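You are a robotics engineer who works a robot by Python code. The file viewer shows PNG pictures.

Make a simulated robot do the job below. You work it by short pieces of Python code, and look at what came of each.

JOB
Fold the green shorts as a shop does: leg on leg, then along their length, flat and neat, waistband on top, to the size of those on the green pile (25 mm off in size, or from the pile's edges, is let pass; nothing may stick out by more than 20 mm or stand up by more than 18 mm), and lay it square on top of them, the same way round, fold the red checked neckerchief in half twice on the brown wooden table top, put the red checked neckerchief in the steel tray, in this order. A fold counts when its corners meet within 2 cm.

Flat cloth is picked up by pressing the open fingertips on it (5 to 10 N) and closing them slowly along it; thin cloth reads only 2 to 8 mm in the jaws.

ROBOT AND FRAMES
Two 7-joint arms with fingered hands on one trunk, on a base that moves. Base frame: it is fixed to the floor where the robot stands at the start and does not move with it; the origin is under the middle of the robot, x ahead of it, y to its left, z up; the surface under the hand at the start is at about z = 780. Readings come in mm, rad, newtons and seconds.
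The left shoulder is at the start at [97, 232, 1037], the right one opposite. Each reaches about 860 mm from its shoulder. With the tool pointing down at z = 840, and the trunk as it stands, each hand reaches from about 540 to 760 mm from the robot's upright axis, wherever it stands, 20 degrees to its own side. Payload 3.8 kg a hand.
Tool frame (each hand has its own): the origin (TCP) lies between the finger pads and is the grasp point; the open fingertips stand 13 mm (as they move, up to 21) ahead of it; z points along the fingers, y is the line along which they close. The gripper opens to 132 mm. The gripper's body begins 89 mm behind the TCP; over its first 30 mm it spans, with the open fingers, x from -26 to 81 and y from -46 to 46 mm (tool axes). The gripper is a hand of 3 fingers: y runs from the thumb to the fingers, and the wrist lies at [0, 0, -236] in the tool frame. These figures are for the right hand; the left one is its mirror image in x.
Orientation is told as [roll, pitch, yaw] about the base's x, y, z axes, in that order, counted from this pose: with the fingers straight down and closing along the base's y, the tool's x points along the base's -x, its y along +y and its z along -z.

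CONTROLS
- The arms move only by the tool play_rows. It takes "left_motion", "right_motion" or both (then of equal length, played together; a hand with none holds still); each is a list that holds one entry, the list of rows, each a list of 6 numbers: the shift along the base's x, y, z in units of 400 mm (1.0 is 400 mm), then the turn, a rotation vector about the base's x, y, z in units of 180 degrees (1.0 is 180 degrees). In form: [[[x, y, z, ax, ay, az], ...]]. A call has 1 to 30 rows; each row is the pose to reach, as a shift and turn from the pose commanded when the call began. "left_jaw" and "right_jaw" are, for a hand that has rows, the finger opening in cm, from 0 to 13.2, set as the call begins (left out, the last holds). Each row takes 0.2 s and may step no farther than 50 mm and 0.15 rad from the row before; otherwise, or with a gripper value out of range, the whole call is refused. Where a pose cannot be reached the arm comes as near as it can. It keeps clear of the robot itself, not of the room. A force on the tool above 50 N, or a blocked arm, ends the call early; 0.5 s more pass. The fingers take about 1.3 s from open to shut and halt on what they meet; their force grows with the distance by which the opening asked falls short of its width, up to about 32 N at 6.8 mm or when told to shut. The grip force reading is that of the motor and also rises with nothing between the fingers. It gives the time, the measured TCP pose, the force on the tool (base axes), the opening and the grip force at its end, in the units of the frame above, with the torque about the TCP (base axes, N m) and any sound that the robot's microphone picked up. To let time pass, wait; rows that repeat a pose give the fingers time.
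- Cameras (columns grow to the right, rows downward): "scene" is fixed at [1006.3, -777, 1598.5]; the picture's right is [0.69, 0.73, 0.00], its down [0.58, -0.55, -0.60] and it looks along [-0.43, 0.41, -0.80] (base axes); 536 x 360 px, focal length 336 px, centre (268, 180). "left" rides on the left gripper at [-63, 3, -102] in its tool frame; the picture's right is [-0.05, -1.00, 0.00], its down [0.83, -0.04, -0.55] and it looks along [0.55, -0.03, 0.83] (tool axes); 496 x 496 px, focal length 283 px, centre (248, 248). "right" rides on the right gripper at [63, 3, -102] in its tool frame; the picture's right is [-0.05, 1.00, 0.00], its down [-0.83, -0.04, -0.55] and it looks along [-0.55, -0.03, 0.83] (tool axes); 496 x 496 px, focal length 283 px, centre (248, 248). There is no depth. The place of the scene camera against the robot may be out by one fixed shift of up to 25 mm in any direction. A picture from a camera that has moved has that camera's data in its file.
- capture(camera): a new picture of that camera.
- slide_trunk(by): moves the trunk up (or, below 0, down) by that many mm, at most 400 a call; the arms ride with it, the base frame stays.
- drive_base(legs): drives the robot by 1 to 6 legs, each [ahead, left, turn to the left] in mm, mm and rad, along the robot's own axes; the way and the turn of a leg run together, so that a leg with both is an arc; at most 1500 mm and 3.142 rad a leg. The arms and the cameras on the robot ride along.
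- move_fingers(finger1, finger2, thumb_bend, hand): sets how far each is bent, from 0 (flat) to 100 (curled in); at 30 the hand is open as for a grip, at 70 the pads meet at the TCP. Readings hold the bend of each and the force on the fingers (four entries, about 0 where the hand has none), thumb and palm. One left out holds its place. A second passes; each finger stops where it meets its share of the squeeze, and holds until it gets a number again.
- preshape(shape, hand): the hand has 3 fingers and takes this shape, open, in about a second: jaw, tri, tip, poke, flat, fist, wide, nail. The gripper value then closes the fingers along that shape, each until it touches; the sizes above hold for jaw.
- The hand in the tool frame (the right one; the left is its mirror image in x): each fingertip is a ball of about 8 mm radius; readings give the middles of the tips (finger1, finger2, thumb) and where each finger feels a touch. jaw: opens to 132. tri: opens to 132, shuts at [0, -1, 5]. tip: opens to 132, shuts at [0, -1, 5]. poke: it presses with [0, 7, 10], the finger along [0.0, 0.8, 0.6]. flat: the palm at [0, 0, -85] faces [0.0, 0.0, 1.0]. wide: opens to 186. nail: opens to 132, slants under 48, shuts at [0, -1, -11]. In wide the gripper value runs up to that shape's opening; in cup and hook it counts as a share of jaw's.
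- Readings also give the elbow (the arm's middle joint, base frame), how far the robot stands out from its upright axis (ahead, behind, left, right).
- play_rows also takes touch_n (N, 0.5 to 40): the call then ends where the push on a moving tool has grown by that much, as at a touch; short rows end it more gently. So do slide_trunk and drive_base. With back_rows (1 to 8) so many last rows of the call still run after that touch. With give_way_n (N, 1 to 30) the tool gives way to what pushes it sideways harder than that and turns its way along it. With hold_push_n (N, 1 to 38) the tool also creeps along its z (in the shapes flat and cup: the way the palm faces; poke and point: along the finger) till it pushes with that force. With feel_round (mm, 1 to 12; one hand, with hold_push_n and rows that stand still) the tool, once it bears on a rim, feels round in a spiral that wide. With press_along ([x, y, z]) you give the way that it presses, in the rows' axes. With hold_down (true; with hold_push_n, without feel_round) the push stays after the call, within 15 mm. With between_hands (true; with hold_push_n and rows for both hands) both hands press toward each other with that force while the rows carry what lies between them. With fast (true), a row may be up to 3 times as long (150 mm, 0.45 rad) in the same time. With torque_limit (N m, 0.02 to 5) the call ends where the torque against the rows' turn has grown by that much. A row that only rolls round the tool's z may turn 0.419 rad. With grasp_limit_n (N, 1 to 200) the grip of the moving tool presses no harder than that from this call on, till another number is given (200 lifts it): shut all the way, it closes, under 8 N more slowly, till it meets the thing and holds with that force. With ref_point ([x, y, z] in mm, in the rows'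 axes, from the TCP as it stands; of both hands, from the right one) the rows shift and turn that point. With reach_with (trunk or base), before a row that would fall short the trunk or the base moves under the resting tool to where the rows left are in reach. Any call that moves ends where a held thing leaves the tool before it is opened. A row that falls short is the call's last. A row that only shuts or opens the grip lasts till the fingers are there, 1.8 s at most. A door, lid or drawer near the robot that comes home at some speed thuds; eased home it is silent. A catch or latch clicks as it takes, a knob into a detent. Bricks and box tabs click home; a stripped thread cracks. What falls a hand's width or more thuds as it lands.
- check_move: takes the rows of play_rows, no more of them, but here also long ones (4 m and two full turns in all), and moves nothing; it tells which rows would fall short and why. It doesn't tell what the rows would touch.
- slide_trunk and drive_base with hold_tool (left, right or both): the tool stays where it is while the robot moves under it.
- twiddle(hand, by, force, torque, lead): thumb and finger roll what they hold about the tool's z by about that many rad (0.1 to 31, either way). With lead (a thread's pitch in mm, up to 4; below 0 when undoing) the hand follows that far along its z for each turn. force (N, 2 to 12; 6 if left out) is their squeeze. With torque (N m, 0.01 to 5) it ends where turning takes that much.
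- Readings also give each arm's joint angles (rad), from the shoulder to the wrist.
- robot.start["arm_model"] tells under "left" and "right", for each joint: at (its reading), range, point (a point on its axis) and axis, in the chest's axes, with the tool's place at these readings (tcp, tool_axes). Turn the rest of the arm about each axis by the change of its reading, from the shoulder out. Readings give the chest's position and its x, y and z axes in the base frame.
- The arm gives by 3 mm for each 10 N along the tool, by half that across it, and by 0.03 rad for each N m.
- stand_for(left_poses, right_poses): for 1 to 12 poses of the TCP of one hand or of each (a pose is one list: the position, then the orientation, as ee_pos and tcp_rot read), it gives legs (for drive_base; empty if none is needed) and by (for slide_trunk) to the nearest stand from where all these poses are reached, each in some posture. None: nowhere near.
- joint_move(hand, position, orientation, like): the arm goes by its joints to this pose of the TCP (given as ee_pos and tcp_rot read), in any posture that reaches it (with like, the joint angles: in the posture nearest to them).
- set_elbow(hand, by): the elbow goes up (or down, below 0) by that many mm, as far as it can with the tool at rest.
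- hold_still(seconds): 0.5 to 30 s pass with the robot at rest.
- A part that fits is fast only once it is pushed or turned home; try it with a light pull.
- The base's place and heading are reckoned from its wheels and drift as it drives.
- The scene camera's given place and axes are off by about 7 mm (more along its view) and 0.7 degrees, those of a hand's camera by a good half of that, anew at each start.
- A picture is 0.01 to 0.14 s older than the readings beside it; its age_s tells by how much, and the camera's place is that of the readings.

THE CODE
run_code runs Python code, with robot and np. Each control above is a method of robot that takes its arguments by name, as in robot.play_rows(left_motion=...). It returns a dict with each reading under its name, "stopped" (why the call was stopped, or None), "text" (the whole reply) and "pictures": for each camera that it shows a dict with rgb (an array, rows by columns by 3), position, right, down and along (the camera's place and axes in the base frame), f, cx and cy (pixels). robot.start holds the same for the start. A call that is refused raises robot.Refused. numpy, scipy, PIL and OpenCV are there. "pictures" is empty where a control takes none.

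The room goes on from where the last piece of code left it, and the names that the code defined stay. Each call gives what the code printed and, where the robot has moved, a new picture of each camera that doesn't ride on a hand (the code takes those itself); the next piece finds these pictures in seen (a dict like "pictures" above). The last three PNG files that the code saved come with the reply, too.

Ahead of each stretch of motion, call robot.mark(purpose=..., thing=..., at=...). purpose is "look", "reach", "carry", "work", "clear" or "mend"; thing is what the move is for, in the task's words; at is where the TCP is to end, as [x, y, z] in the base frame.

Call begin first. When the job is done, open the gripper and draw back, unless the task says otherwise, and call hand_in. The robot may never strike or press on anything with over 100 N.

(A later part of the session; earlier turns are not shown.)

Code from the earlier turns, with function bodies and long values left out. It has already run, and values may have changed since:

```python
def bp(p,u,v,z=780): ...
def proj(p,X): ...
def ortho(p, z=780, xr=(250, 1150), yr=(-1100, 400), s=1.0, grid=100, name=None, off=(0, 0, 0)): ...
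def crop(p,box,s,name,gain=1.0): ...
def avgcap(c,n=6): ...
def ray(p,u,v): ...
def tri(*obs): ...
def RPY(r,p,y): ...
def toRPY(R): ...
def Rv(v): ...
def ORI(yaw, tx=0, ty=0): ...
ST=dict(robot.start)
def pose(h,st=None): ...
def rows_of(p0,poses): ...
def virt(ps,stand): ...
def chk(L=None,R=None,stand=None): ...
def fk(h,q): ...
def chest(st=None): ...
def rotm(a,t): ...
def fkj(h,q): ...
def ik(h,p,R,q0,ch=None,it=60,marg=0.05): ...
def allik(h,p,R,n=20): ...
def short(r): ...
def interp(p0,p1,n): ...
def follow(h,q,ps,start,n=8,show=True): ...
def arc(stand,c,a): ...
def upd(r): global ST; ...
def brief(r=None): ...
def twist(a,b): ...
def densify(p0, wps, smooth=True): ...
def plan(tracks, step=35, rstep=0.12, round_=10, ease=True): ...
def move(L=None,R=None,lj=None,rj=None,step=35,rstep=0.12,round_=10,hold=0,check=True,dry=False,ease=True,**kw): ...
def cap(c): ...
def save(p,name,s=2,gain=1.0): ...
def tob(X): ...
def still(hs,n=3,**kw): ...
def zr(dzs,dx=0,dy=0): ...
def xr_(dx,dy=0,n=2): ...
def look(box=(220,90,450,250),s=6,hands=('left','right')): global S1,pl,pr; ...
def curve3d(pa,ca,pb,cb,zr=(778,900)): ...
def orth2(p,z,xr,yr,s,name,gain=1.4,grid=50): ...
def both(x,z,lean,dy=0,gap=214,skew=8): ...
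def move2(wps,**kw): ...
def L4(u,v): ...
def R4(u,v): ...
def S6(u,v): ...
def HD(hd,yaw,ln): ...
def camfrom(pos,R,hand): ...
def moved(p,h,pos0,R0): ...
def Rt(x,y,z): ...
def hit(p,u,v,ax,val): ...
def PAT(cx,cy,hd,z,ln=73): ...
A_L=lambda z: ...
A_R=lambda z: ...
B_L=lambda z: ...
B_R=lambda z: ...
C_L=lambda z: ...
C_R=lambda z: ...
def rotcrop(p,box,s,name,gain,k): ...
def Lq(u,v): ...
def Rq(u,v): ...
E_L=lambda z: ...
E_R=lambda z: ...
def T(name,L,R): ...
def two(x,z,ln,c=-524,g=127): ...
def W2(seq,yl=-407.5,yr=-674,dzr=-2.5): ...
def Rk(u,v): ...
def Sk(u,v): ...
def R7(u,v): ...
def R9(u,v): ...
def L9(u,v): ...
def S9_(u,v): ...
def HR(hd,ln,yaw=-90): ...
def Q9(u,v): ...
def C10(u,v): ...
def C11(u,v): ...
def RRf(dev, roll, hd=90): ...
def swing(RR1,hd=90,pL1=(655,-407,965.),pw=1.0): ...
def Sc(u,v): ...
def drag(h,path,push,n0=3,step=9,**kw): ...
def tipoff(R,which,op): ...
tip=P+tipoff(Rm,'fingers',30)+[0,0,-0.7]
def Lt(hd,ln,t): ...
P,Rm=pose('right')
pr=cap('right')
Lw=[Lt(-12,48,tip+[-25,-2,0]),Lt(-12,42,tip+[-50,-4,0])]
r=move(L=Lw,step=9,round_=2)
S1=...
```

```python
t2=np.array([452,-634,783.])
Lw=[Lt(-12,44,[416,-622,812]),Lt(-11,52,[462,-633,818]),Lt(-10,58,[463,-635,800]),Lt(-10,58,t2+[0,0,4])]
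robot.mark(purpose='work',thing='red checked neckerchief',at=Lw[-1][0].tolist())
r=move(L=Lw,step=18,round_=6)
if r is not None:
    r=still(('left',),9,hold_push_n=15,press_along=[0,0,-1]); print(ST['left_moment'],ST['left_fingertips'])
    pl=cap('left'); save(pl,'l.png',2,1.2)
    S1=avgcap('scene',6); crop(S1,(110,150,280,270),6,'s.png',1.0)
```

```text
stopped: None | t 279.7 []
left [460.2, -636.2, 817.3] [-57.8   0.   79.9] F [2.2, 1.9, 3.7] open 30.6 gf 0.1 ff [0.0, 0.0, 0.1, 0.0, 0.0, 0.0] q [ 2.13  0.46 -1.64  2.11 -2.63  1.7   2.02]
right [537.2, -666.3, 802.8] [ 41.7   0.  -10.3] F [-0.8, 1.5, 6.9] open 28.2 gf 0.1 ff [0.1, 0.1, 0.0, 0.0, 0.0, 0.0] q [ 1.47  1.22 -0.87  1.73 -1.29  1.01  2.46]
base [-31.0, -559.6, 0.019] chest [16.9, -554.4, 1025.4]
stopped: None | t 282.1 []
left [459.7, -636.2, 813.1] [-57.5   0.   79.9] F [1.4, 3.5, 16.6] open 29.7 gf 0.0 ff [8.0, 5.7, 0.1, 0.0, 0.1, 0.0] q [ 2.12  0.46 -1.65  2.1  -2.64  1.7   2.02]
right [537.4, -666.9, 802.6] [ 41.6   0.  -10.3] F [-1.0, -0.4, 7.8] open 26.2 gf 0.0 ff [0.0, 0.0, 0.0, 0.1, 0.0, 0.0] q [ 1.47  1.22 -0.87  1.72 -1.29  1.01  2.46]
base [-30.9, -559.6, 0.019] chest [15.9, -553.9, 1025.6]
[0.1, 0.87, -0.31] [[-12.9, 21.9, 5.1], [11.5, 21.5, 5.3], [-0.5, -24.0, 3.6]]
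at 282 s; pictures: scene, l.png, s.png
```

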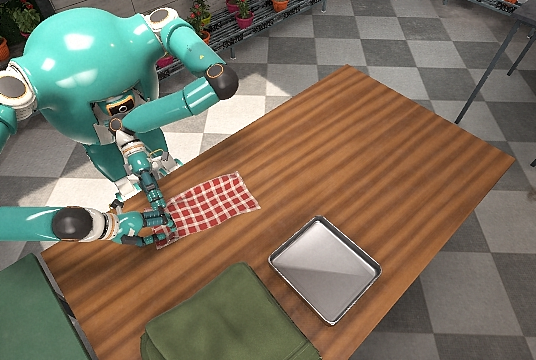

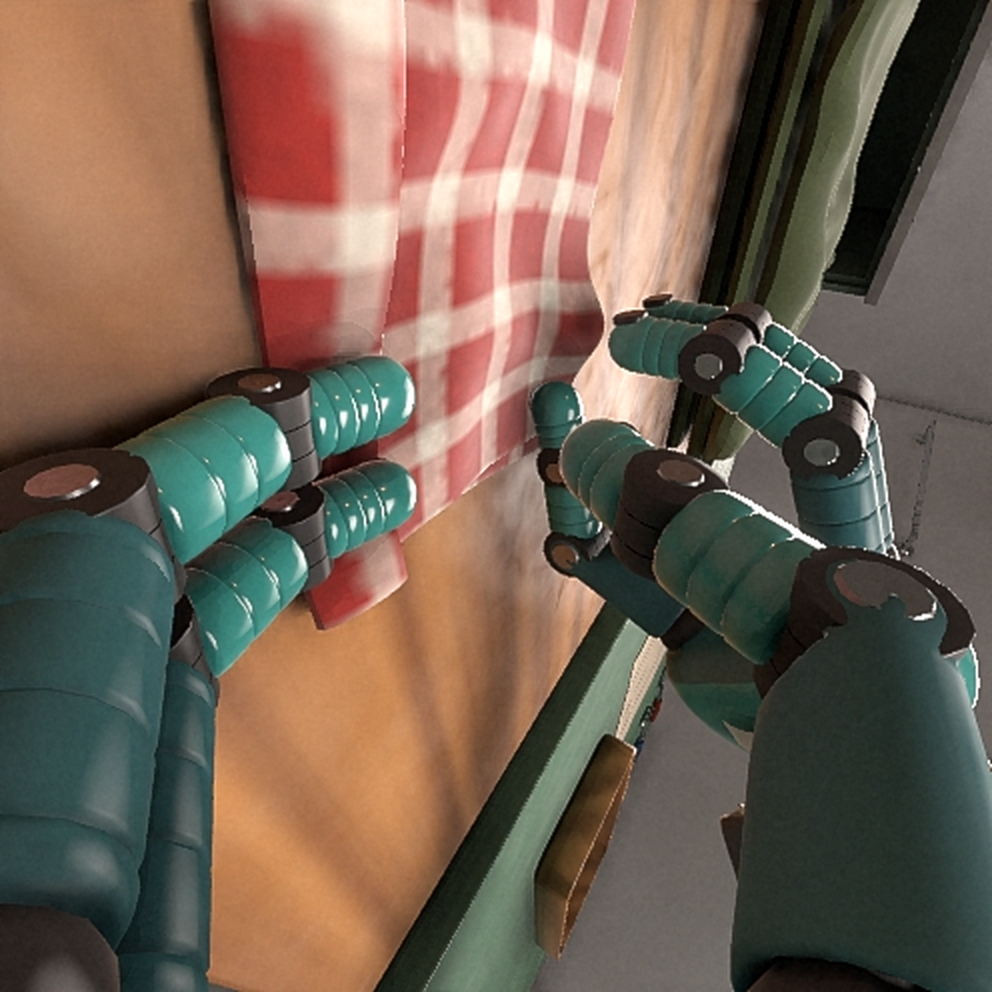

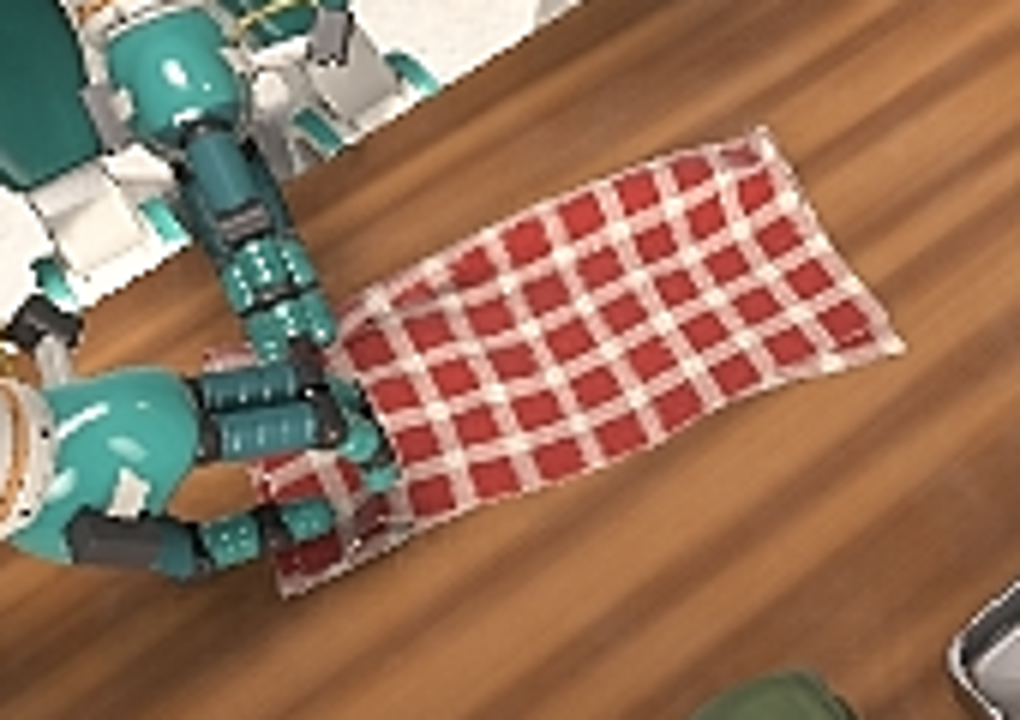

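```python
r=drag('left',[(-18,3)],8,n0=2,step=5)
pl=cap('left'); save(pl,'l.png',2,1.2)
pr=cap('right'); orth2(pr,781,(470,600),(-730,-600),7,'o2.png',1.1,grid=10)
S1=avgcap('scene',6); crop(S1,(110,150,280,270),6,'s.png',1.0)
```

```text
stopped: None | t 284.0 []
left [442.3, -633.3, 815.2] [-57.8   0.   79.9] F [2.1, 1.6, 6.9] open 31.5 gf 0.0 ff [2.6, 1.3, 0.1, 0.1, 0.1, 0.0] q [ 2.11  0.44 -1.64  2.15 -2.64  1.76  2.05]
right [537.5, -666.9, 802.6] [ 41.6   0.1 -10.3] F [-1.5, -0.2, 7.8] open 26.2 gf 0.0 ff [0.1, 0.1, 0.0, 0.0, 0.0, 0.0] q [ 1.47  1.22 -0.87  1.73 -1.29  1.02  2.46]
base [-31.0, -559.6, 0.019] chest [16.4, -554.1, 1025.5]
at 284 s; pictures: scene, l.png, o2.png, s.png
```

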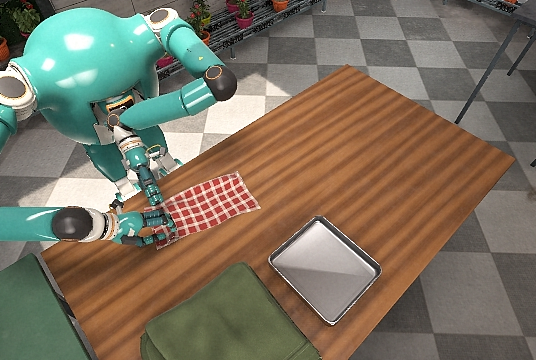

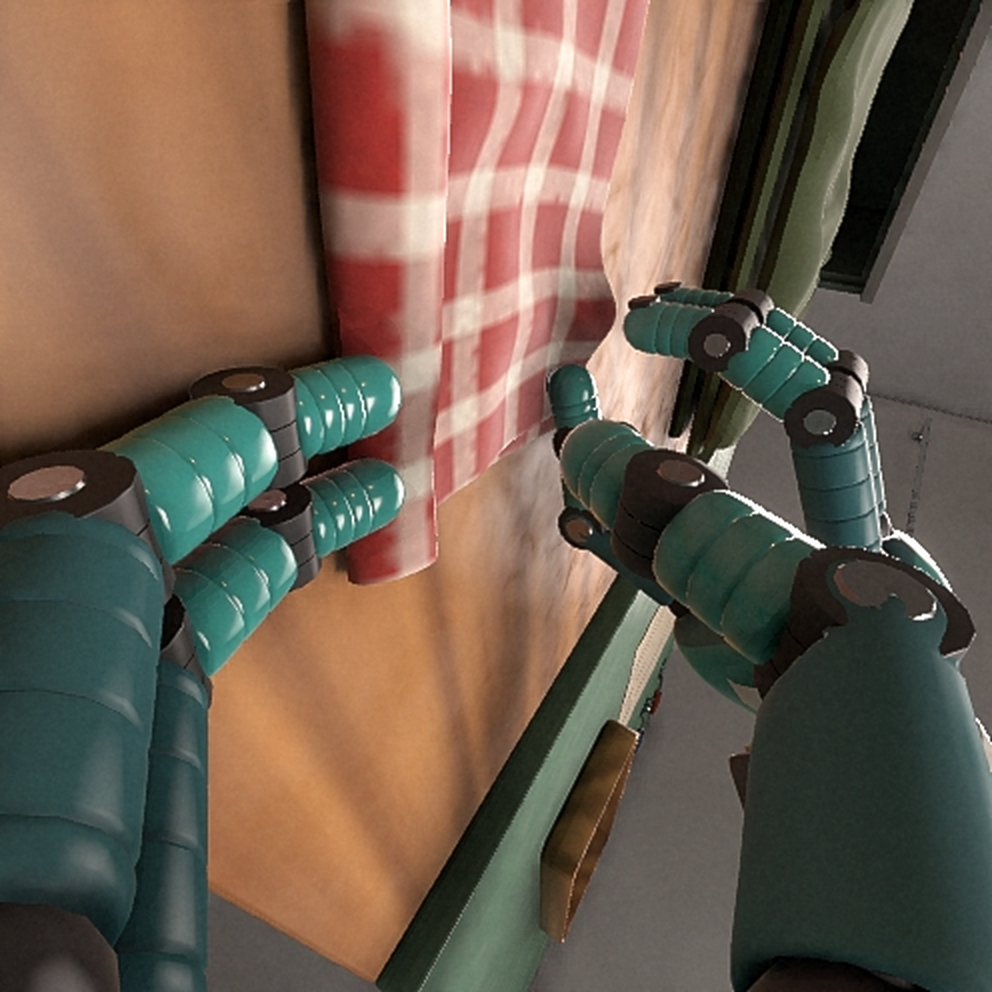

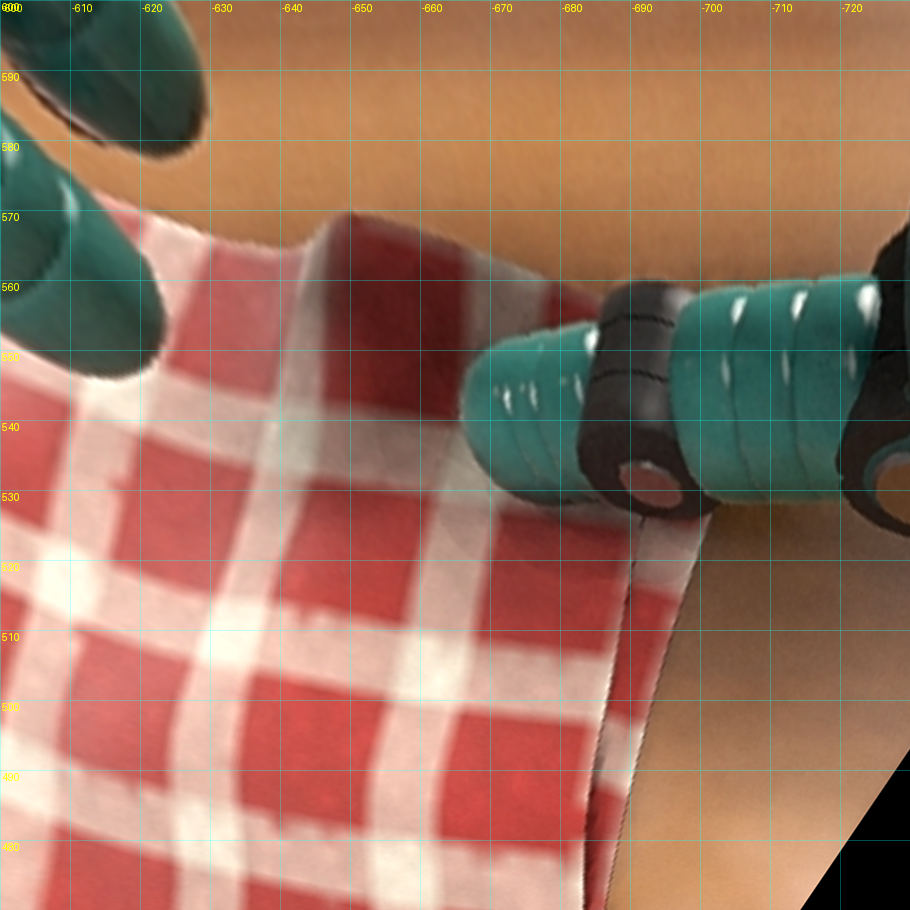

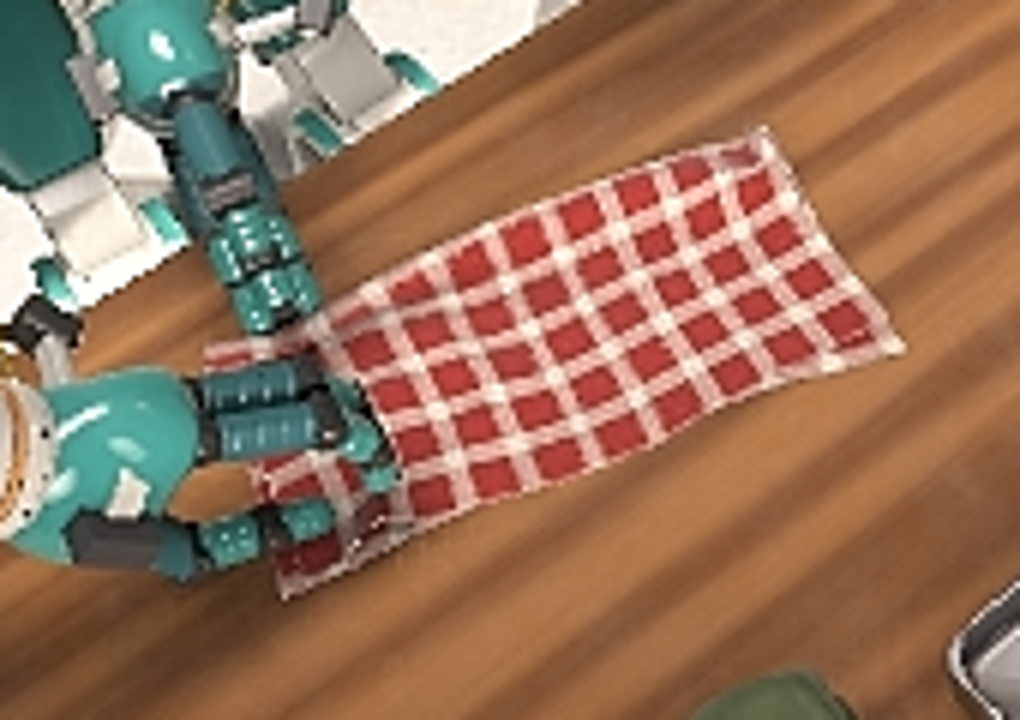

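```python
S=avgcap('scene',6); Lp=avgcap('left',3); Rp=avgcap('right',3)
save(S,'s.png',2); save(Lp,'l.png',2); save(Rp,'r.png',2)
```

```text
at 284 s; pictures: s.png, l.png, r.png
```

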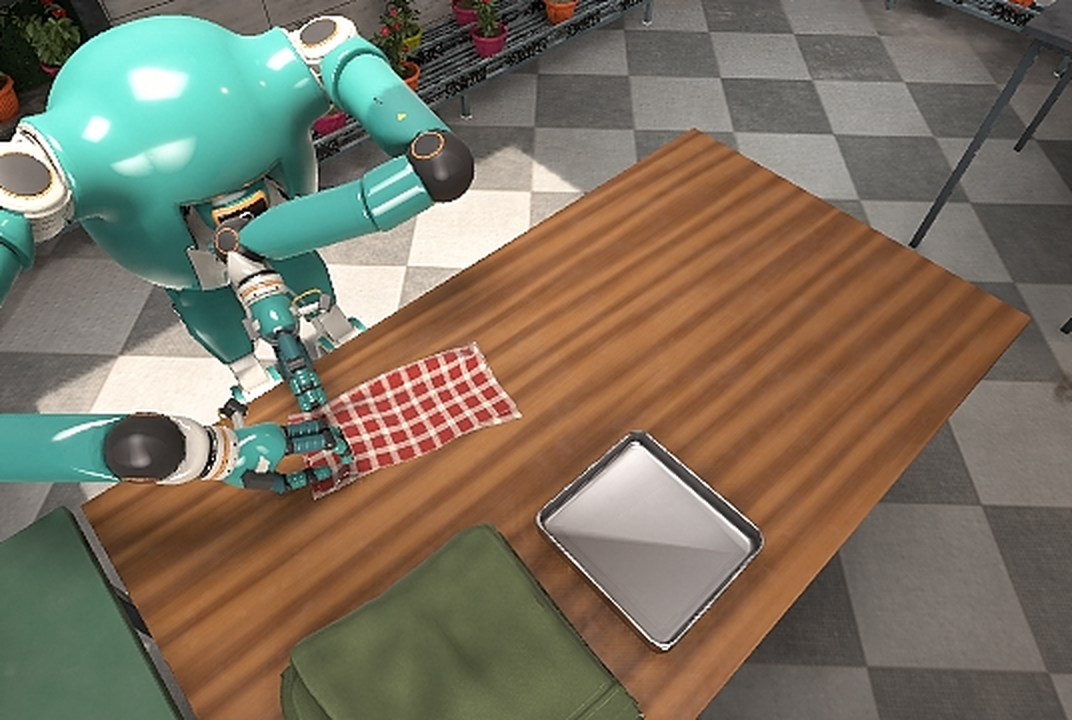

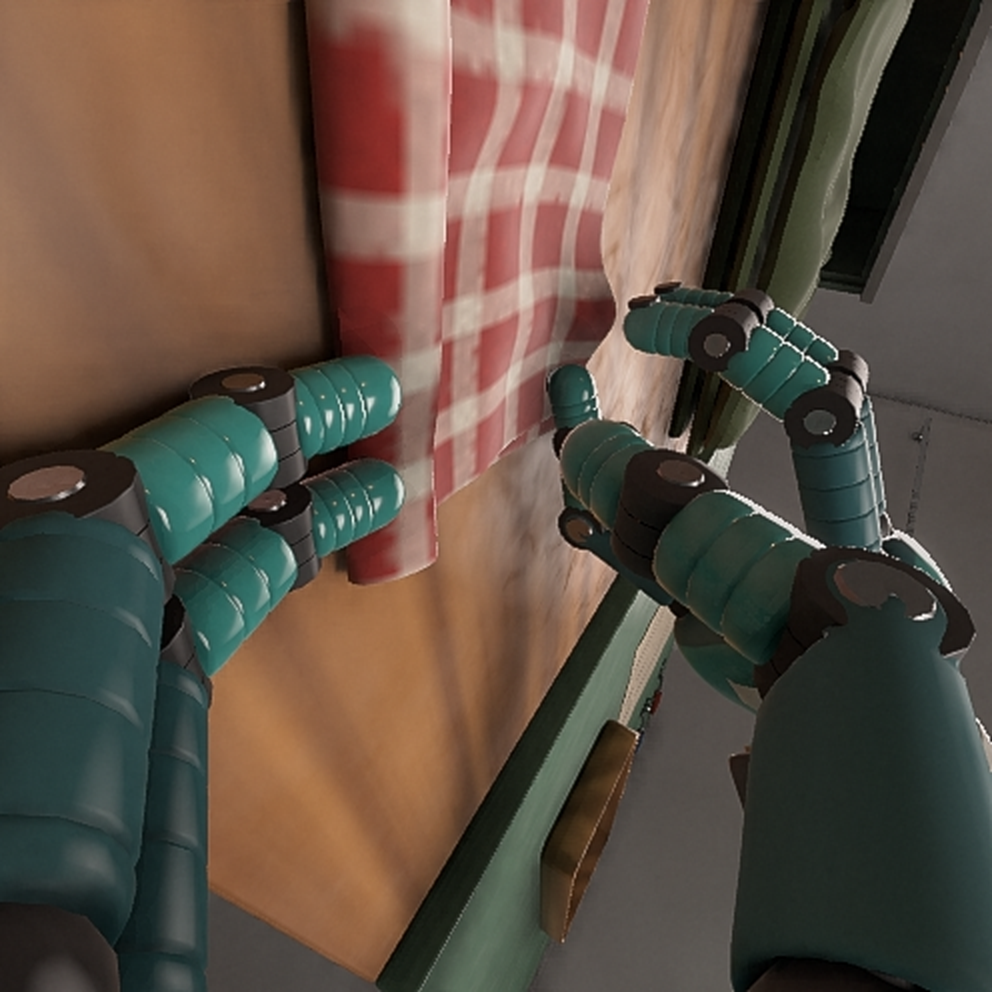

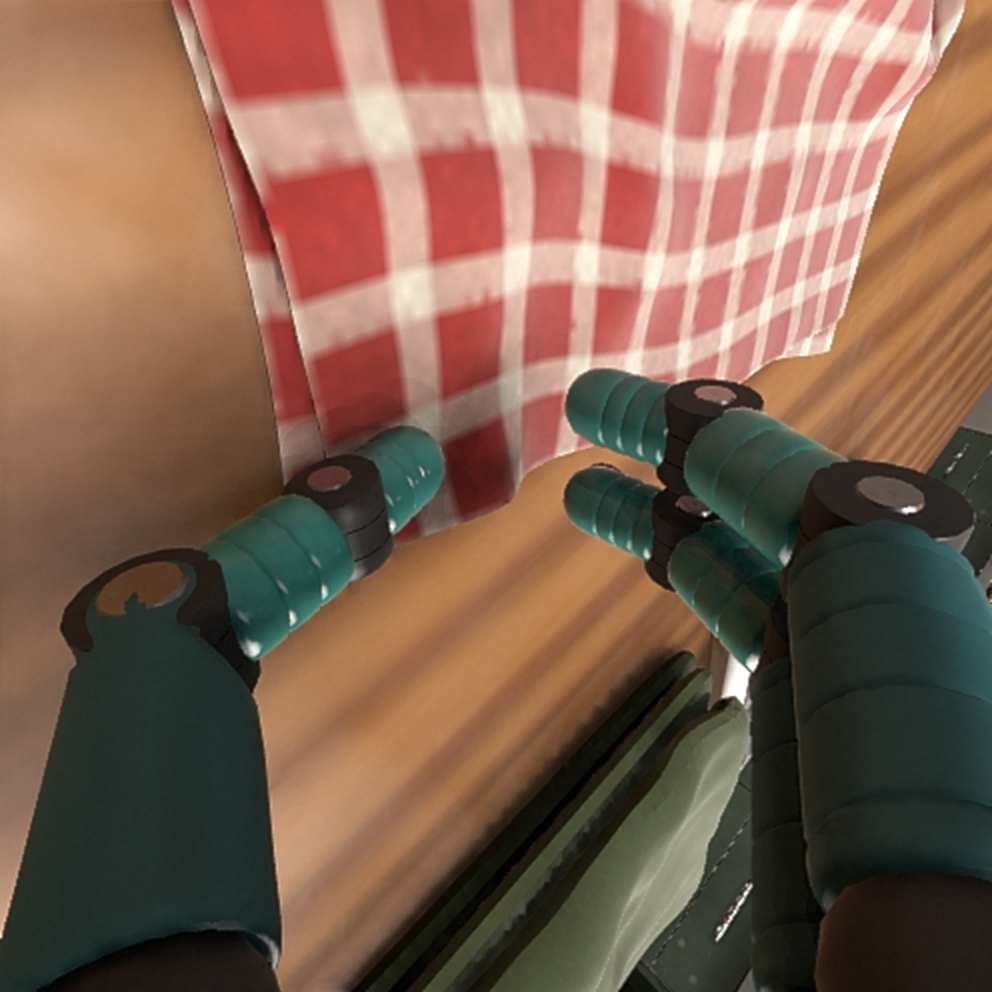

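```python
So=dict(S); So['position']=np.array(S['position'])+[18,14,0]
orth2(So,783,(380,700),(-760,-340),3,'o.png',gain=1.1,grid=50)
crop(S,(130,155,280,265),7,'c.png',1.1)
brief()
```

```text
left [442.3, -633.3, 815.2] [-57.8   0.   79.9] F [2.1, 1.6, 6.9] open 31.5 gf 0.0 ff [2.6, 1.3, 0.1, 0.1, 0.1, 0.0] q [ 2.11  0.44 -1.64  2.15 -2.64  1.76  2.05]
right [537.5, -666.9, 802.6] [ 41.6   0.1 -10.3] F [-1.5, -0.2, 7.8] open 26.2 gf 0.0 ff [0.1, 0.1, 0.0, 0.0, 0.0, 0.0] q [ 1.47  1.22 -0.87  1.73 -1.29  1.02  2.46]
base [-31.0, -559.6, 0.019] chest [16.4, -554.1, 1025.5]
at 284 s; pictures: o.png, c.png
```

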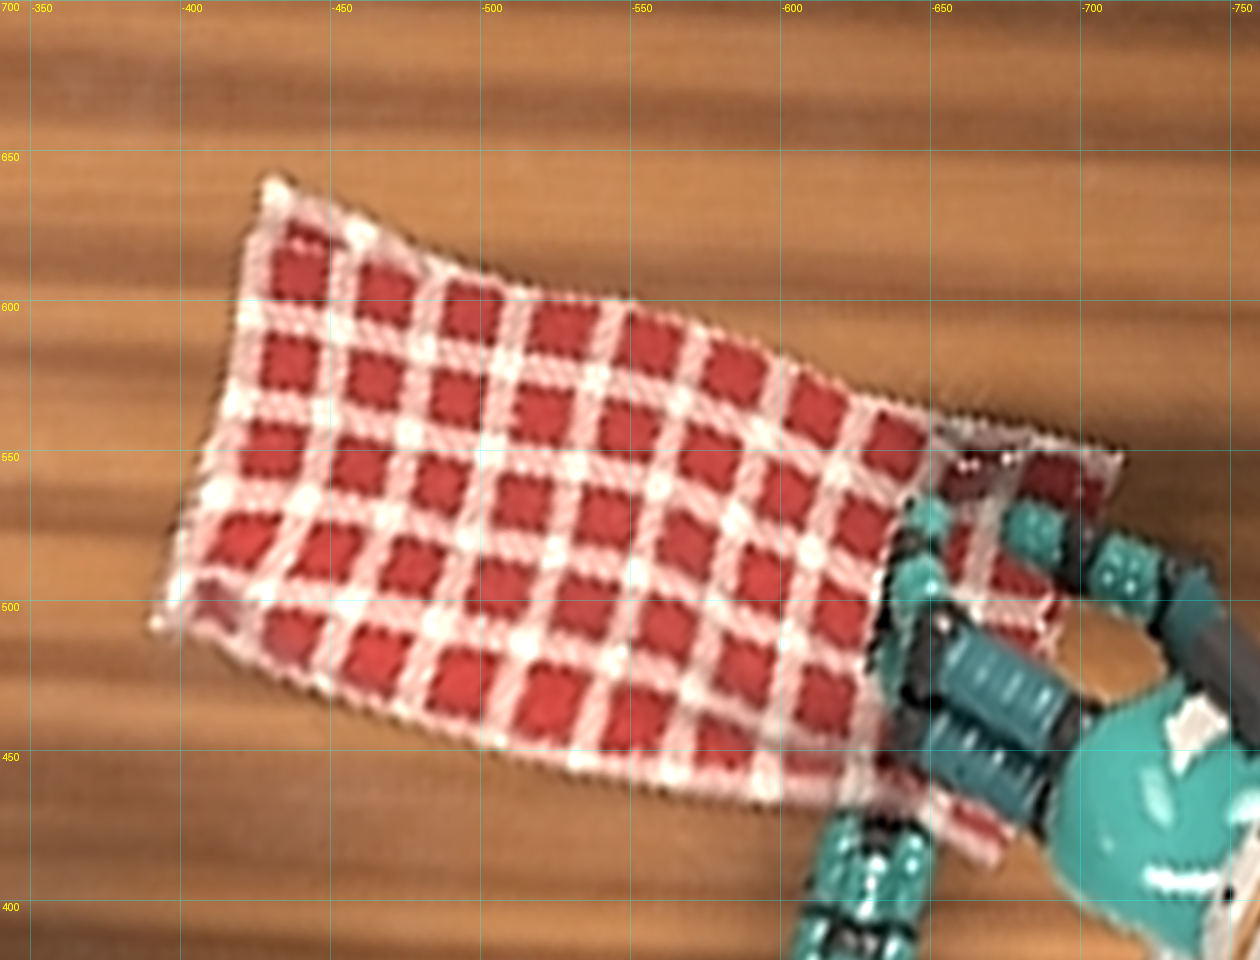

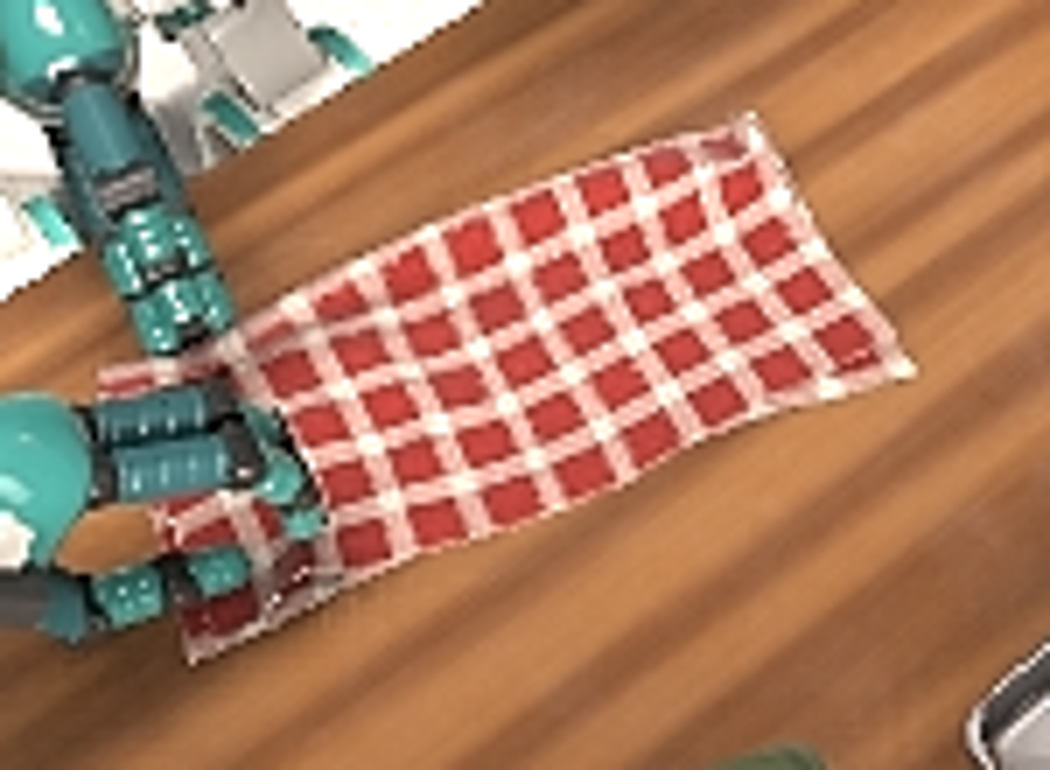

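```python
pL,RL=pose('left'); pR,RR=pose('right')
L=[(pL+[-4,4,35],RL),(np.array([470,-540,865.]),HD(-12,90,35)),(np.array([520,-412,850.]),ORI(76,0,-5))]
R=[(pR+[0,-3,30],RR),(np.array([515,-680,860.]),ORI(20,25,0)),(np.array([455,-665,850.]),ORI(76,0,-5))]
move(L=L,R=R,lj=3.6,rj=3.6,dry=True)
print(short(chk(L=[(np.array([520,-412,850.]),ORI(76,0,-5)),(np.array([520,-412,795.]),ORI(76,0,0))],R=[(np.array([455,-665,850.]),ORI(76,0,-5)),(np.array([455,-665,792.]),ORI(76,0,0))])))
```

```text
CHECK 17 rows: every row is in reach
every row is in reach
at 284 s; pictures: scene
```

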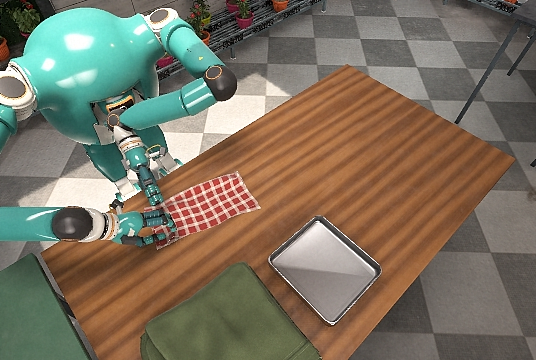

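```python
pL,RL=pose('left'); pR,RR=pose('right'); print(pL,pR)
L=[(pL+[-4,4,35],RL),(np.array([470,-540,865.]),HD(-12,90,35)),(np.array([520,-412,850.]),ORI(76,0,-5))]
R=[(pR+[0,-3,36],RR),(np.array([515,-680,865.]),ORI(20,25,0)),(np.array([455,-665,850.]),ORI(76,0,-5))]
robot.mark(purpose='reach',thing='red checked neckerchief',at=[520,-412,850])
r=move(L=L,R=R)
S=avgcap('scene',6); Lp=avgcap('left',3); Rp=avgcap('right',3)
So=dict(S); So['position']=np.array(S['position'])+[18,14,0]
save(Lp,'l.png',2); save(Rp,'r.png',2); crop(S,(130,155,280,265),7,'c.png',1.1)
```

```text
[ 442.3 -633.3  815.2] [ 537.5 -666.9  802.6]
stopped: None | t 287.8 []
left [519.7, -411.6, 848.6] [-4.9 -1.5 75.9] F [2.4, -0.6, 2.6] open 30.8 gf 0.0 ff [0.0, 0.0, 0.0, 0.1, 0.1, 0.1] q [ 2.14  1.08 -1.41  1.72 -1.47  1.49  0.86]
right [454.3, -665.1, 845.6] [-4.8 -0.9 76. ] F [1.7, -0.1, 1.2] open 26.4 gf 0.0 ff [0.0, 0.0, 0.0, 0.1, 0.1, 0.0] q [ 1.89  1.04 -1.06  1.98 -1.58  1.71  1.61]
base [-31.0, -559.6, 0.019] chest [17.1, -554.3, 1025.7]
at 288 s; pictures: scene, l.png, r.png, c.png
```

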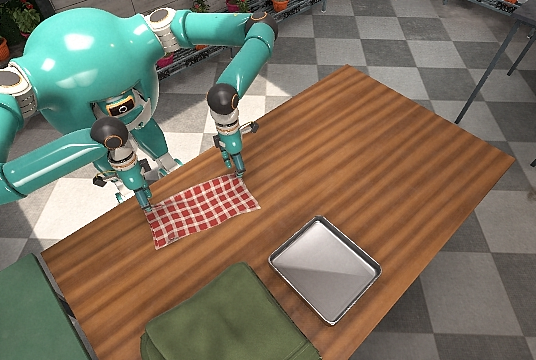

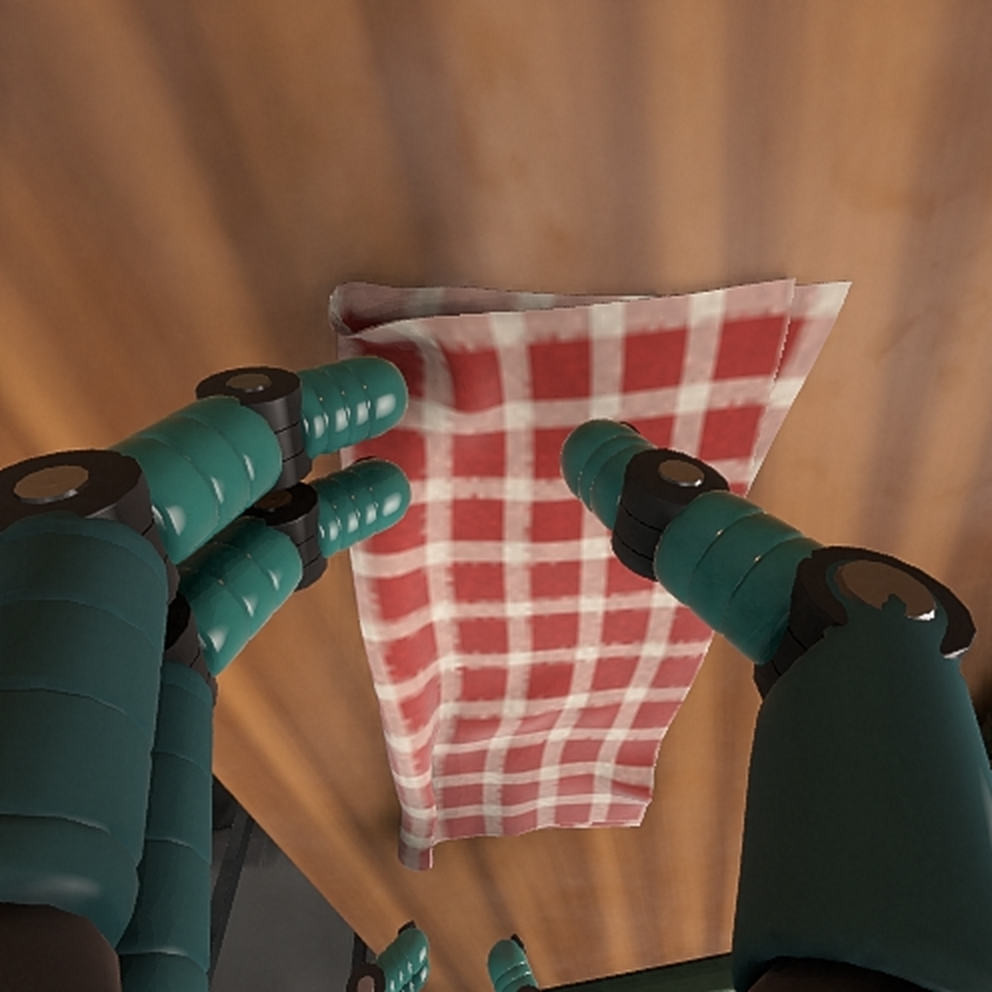

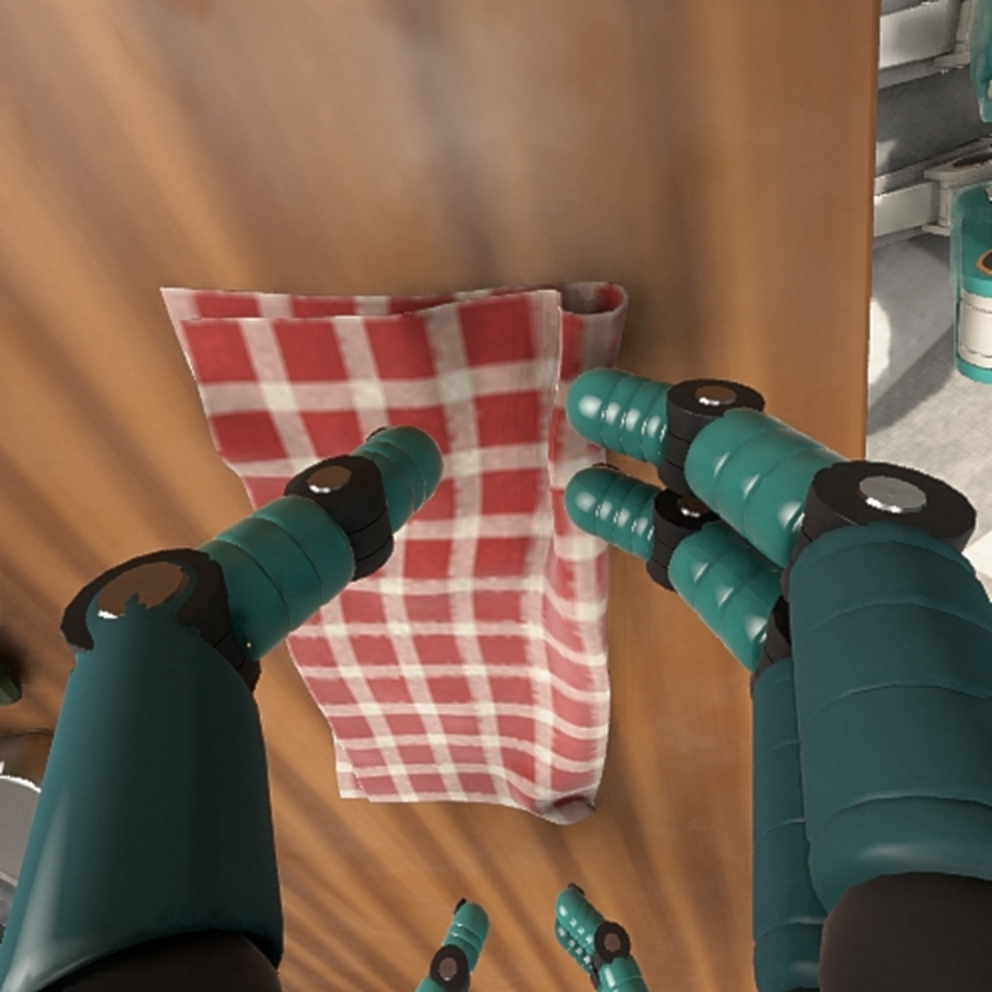

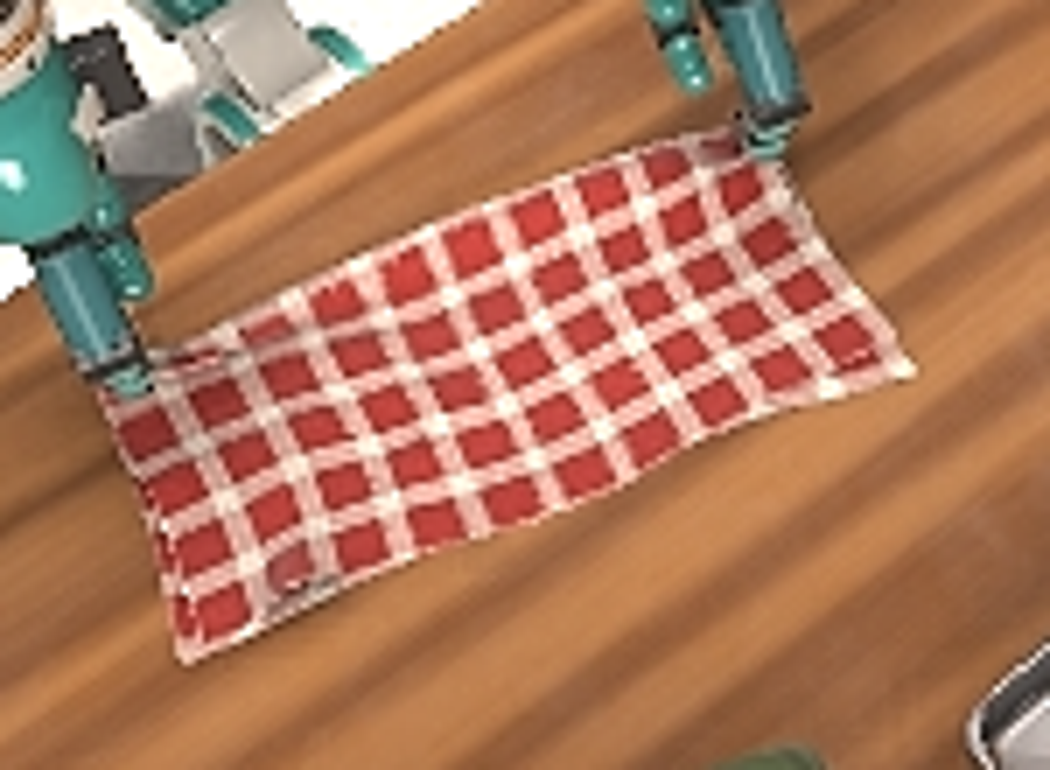

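```python
La=Lp; Ra=Rp
crop(Lp,(150,120,290,220),8,'l.png',1.4); crop(Rp,(200,125,330,215),8,'r.png',1.4)
for n,(u,v) in dict(lower_corner=(851,282),upper_corner=(795,279),foldtip=(332,300),foldtip_low=(350,283),hump=(400,320),dent=(352,335)).items():
    print('L',n,[np.round(bp(Lp,u/2,v/2,z)[:2]) for z in (783,790,800)])
for n,(u,v) in dict(lower_corner=(162,288),upper_corner=(183,320),roll_out=(628,298),roll_low=(605,283),valley=(558,291),rolltop=(590,314),rolltop_far=(562,310)).items():
    print('R',n,[np.round(bp(Rp,u/2,v/2,z)[:2]) for z in (781,790,800)])
for n,a,b in [('Llower',(851,282),(341,797)),('Lupper',(795,279),(372,801)),('Rlower',(640,826),(162,288)),('Rupper',(640,822),(183,320)),('Rroll top',(420,868),(590,314)),('Lfold',(332,305),(596,808)),('Lhump',(410,320),(560,824))]:
    print(n,tri((Lp,a[0]/2,a[1]/2),(Rp,b[0]/2,b[1]/2)))
print(Lp['position'],Rp['position'])
```

```text
L lower_corner [array([ 635., -411.]), array([ 630., -409.]), array([ 624., -405.])]
L upper_corner [array([ 618., -406.]), array([ 614., -404.]), array([ 608., -401.])]
L foldtip [array([ 484., -383.]), array([ 485., -382.]), array([ 487., -380.])]
L foldtip_low [array([ 490., -380.]), array([ 491., -379.]), array([ 493., -377.])]
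L hump [array([ 501., -393.]), array([ 501., -391.]), array([ 503., -388.])]
L dent [array([ 486., -394.]), array([ 487., -392.]), array([ 489., -390.])]
R lower_corner [array([ 550., -714.]), array([ 543., -715.]), array([ 536., -716.])]
R upper_corner [array([ 549., -704.]), array([ 543., -705.]), array([ 535., -707.])]
R roll_out [array([ 419., -674.]), array([ 419., -677.]), array([ 420., -680.])]
R roll_low [array([ 424., -680.]), array([ 424., -683.]), array([ 425., -685.])]
R valley [array([ 437., -682.]), array([ 437., -684.]), array([ 436., -686.])]
R rolltop [array([ 430., -673.]), array([ 430., -676.]), array([ 430., -679.])]
R rolltop_far [array([ 437., -676.]), array([ 437., -679.]), array([ 436., -682.])]
Llower (array([ 641.6, -414.9,  771.4]), [0.9, 0.9])
Lupper (array([ 622.3, -409.5,  772.5]), [1.1, 1.1])
Rlower (array([ 553.4, -714.4,  778.1]), [1.2, 1.2])
Rupper (array([ 552.6, -704.5,  780.1]), [2.1, 2.1])
Rroll top (array([ 429.4, -677.4,  796.2]), [0.4, 0.4])
Lfold (array([ 483.3, -386.6,  774.6]), [2.2, 2.2])
Lhump (array([ 504.6, -393.1,  785. ]), [1.0, 1.0])
[ 522.6 -350.8  951.7] [ 427.9 -724.7  945.9]
at 288 s; pictures: l.png, r.png
```

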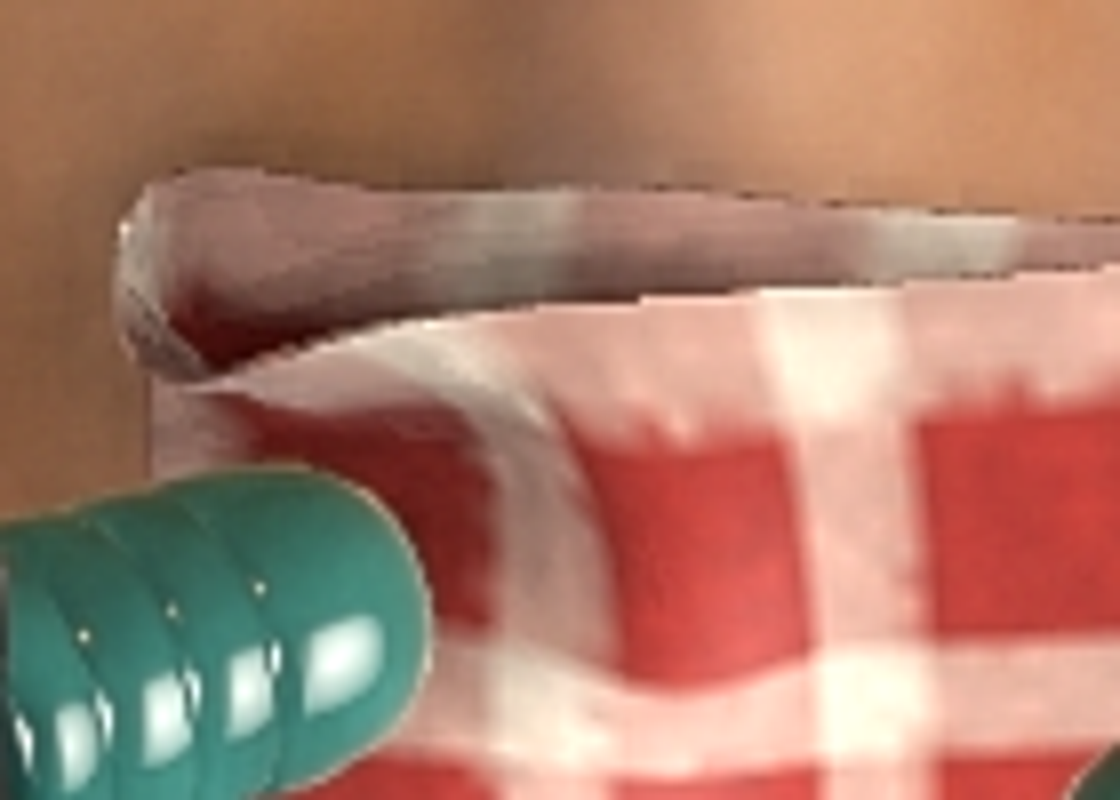

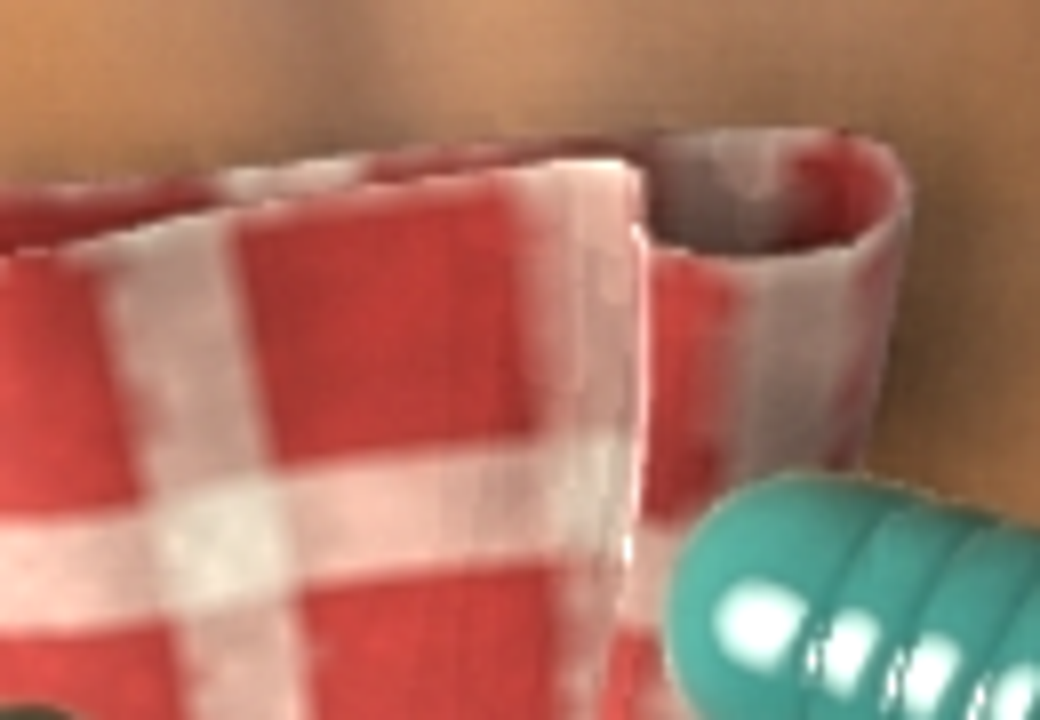

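```python
print([k for k in ST])
for h in ('left','right'):
    for k in ST:
        if k.startswith(h) and ('tip' in k or 'bend' in k or 'touch' in k): print(k,ST[k])
print('left fold outline',[np.round(bp(Lp,u/2,v/2,788)[:2]) for u,v in [(330,300),(338,345),(341,452),(351,545),(362,620),(385,700),(398,790)]])
print('valley',[np.round(bp(Rp,u/2,v/2,783)[:2]) for u,v in [(559,295),(556,380),(550,450),(553,540),(545,600)]])
print('roll outline',[np.round(bp(Rp,u/2,v/2,787)[:2]) for u,v in [(628,298),(620,355),(607,455),(608,570),(609,650),(605,750)]])
orth2(Lp,786,(450,660),(-520,-360),5,'l.png',1.3,20); orth2(Rp,783,(390,600),(-730,-560),5,'r.png',1.3,20)
```

```text
['stopped', 'text', 't', 'left_ee_pos', 'left_tcp_rot', 'left_wrist_force', 'left_moment', 'left_opening', 'left_finger_force', 'left_shape', 'left_bend', 'left_finger forces', 'left_fingertips', 'left_joint angles', 'left_elbow', 'right_ee_pos', 'right_tcp_rot', 'right_wrist_force', 'right_moment', 'right_opening', 'right_finger_force', 'right_shape', 'right_bend', 'right_finger forces', 'right_fingertips', 'right_joint angles', 'right_elbow', 'trunk travel left (down, up)', 'robot x, y, heading', 'stands out', 'chest position', 'chest axes', 'pictures', 'arm_model', 'cut short', "left joints allow a turn about the tool's z of", "right joints allow a turn about the tool's z of", 'left_mean force', 'right_mean force', 'stops so far', 'stopped in leg 1', 'left_touch', 'right_touch', 'right_still pressing with']
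left_bend [61.0, 61.0, 60.0]
left_fingertips [[-12.1, 23.3, 5.5], [12.1, 22.8, 5.4], [-0.5, -24.0, 3.6]]
left_touch [[-12.8, 47.0, -5.7], [10.4, 46.7, -6.6], None]
right_bend [62.0, 62.0, 62.0]
right_fingertips [[11.8, 20.4, 5.1], [-12.6, 21.8, 5.4], [0.3, -22.2, 4.3]]
right_touch [None, None, [3.8, -14.1, 16.1]]
left fold outline [array([ 484., -382.]), array([ 482., -394.]), array([ 471., -427.]), array([ 462., -464.]), array([ 454., -499.]), array([ 449., -547.]), array([ 435., -615.])]
valley [array([ 437., -681.]), array([ 444., -656.]), array([ 452., -633.]), array([ 460., -596.]), array([ 470., -567.])]
roll outline [array([ 419., -676.]), array([ 424., -661.]), array([ 434., -629.]), array([ 443., -580.]), array([ 451., -537.]), array([ 466., -466.])]
at 288 s; pictures: l.png, r.png
```

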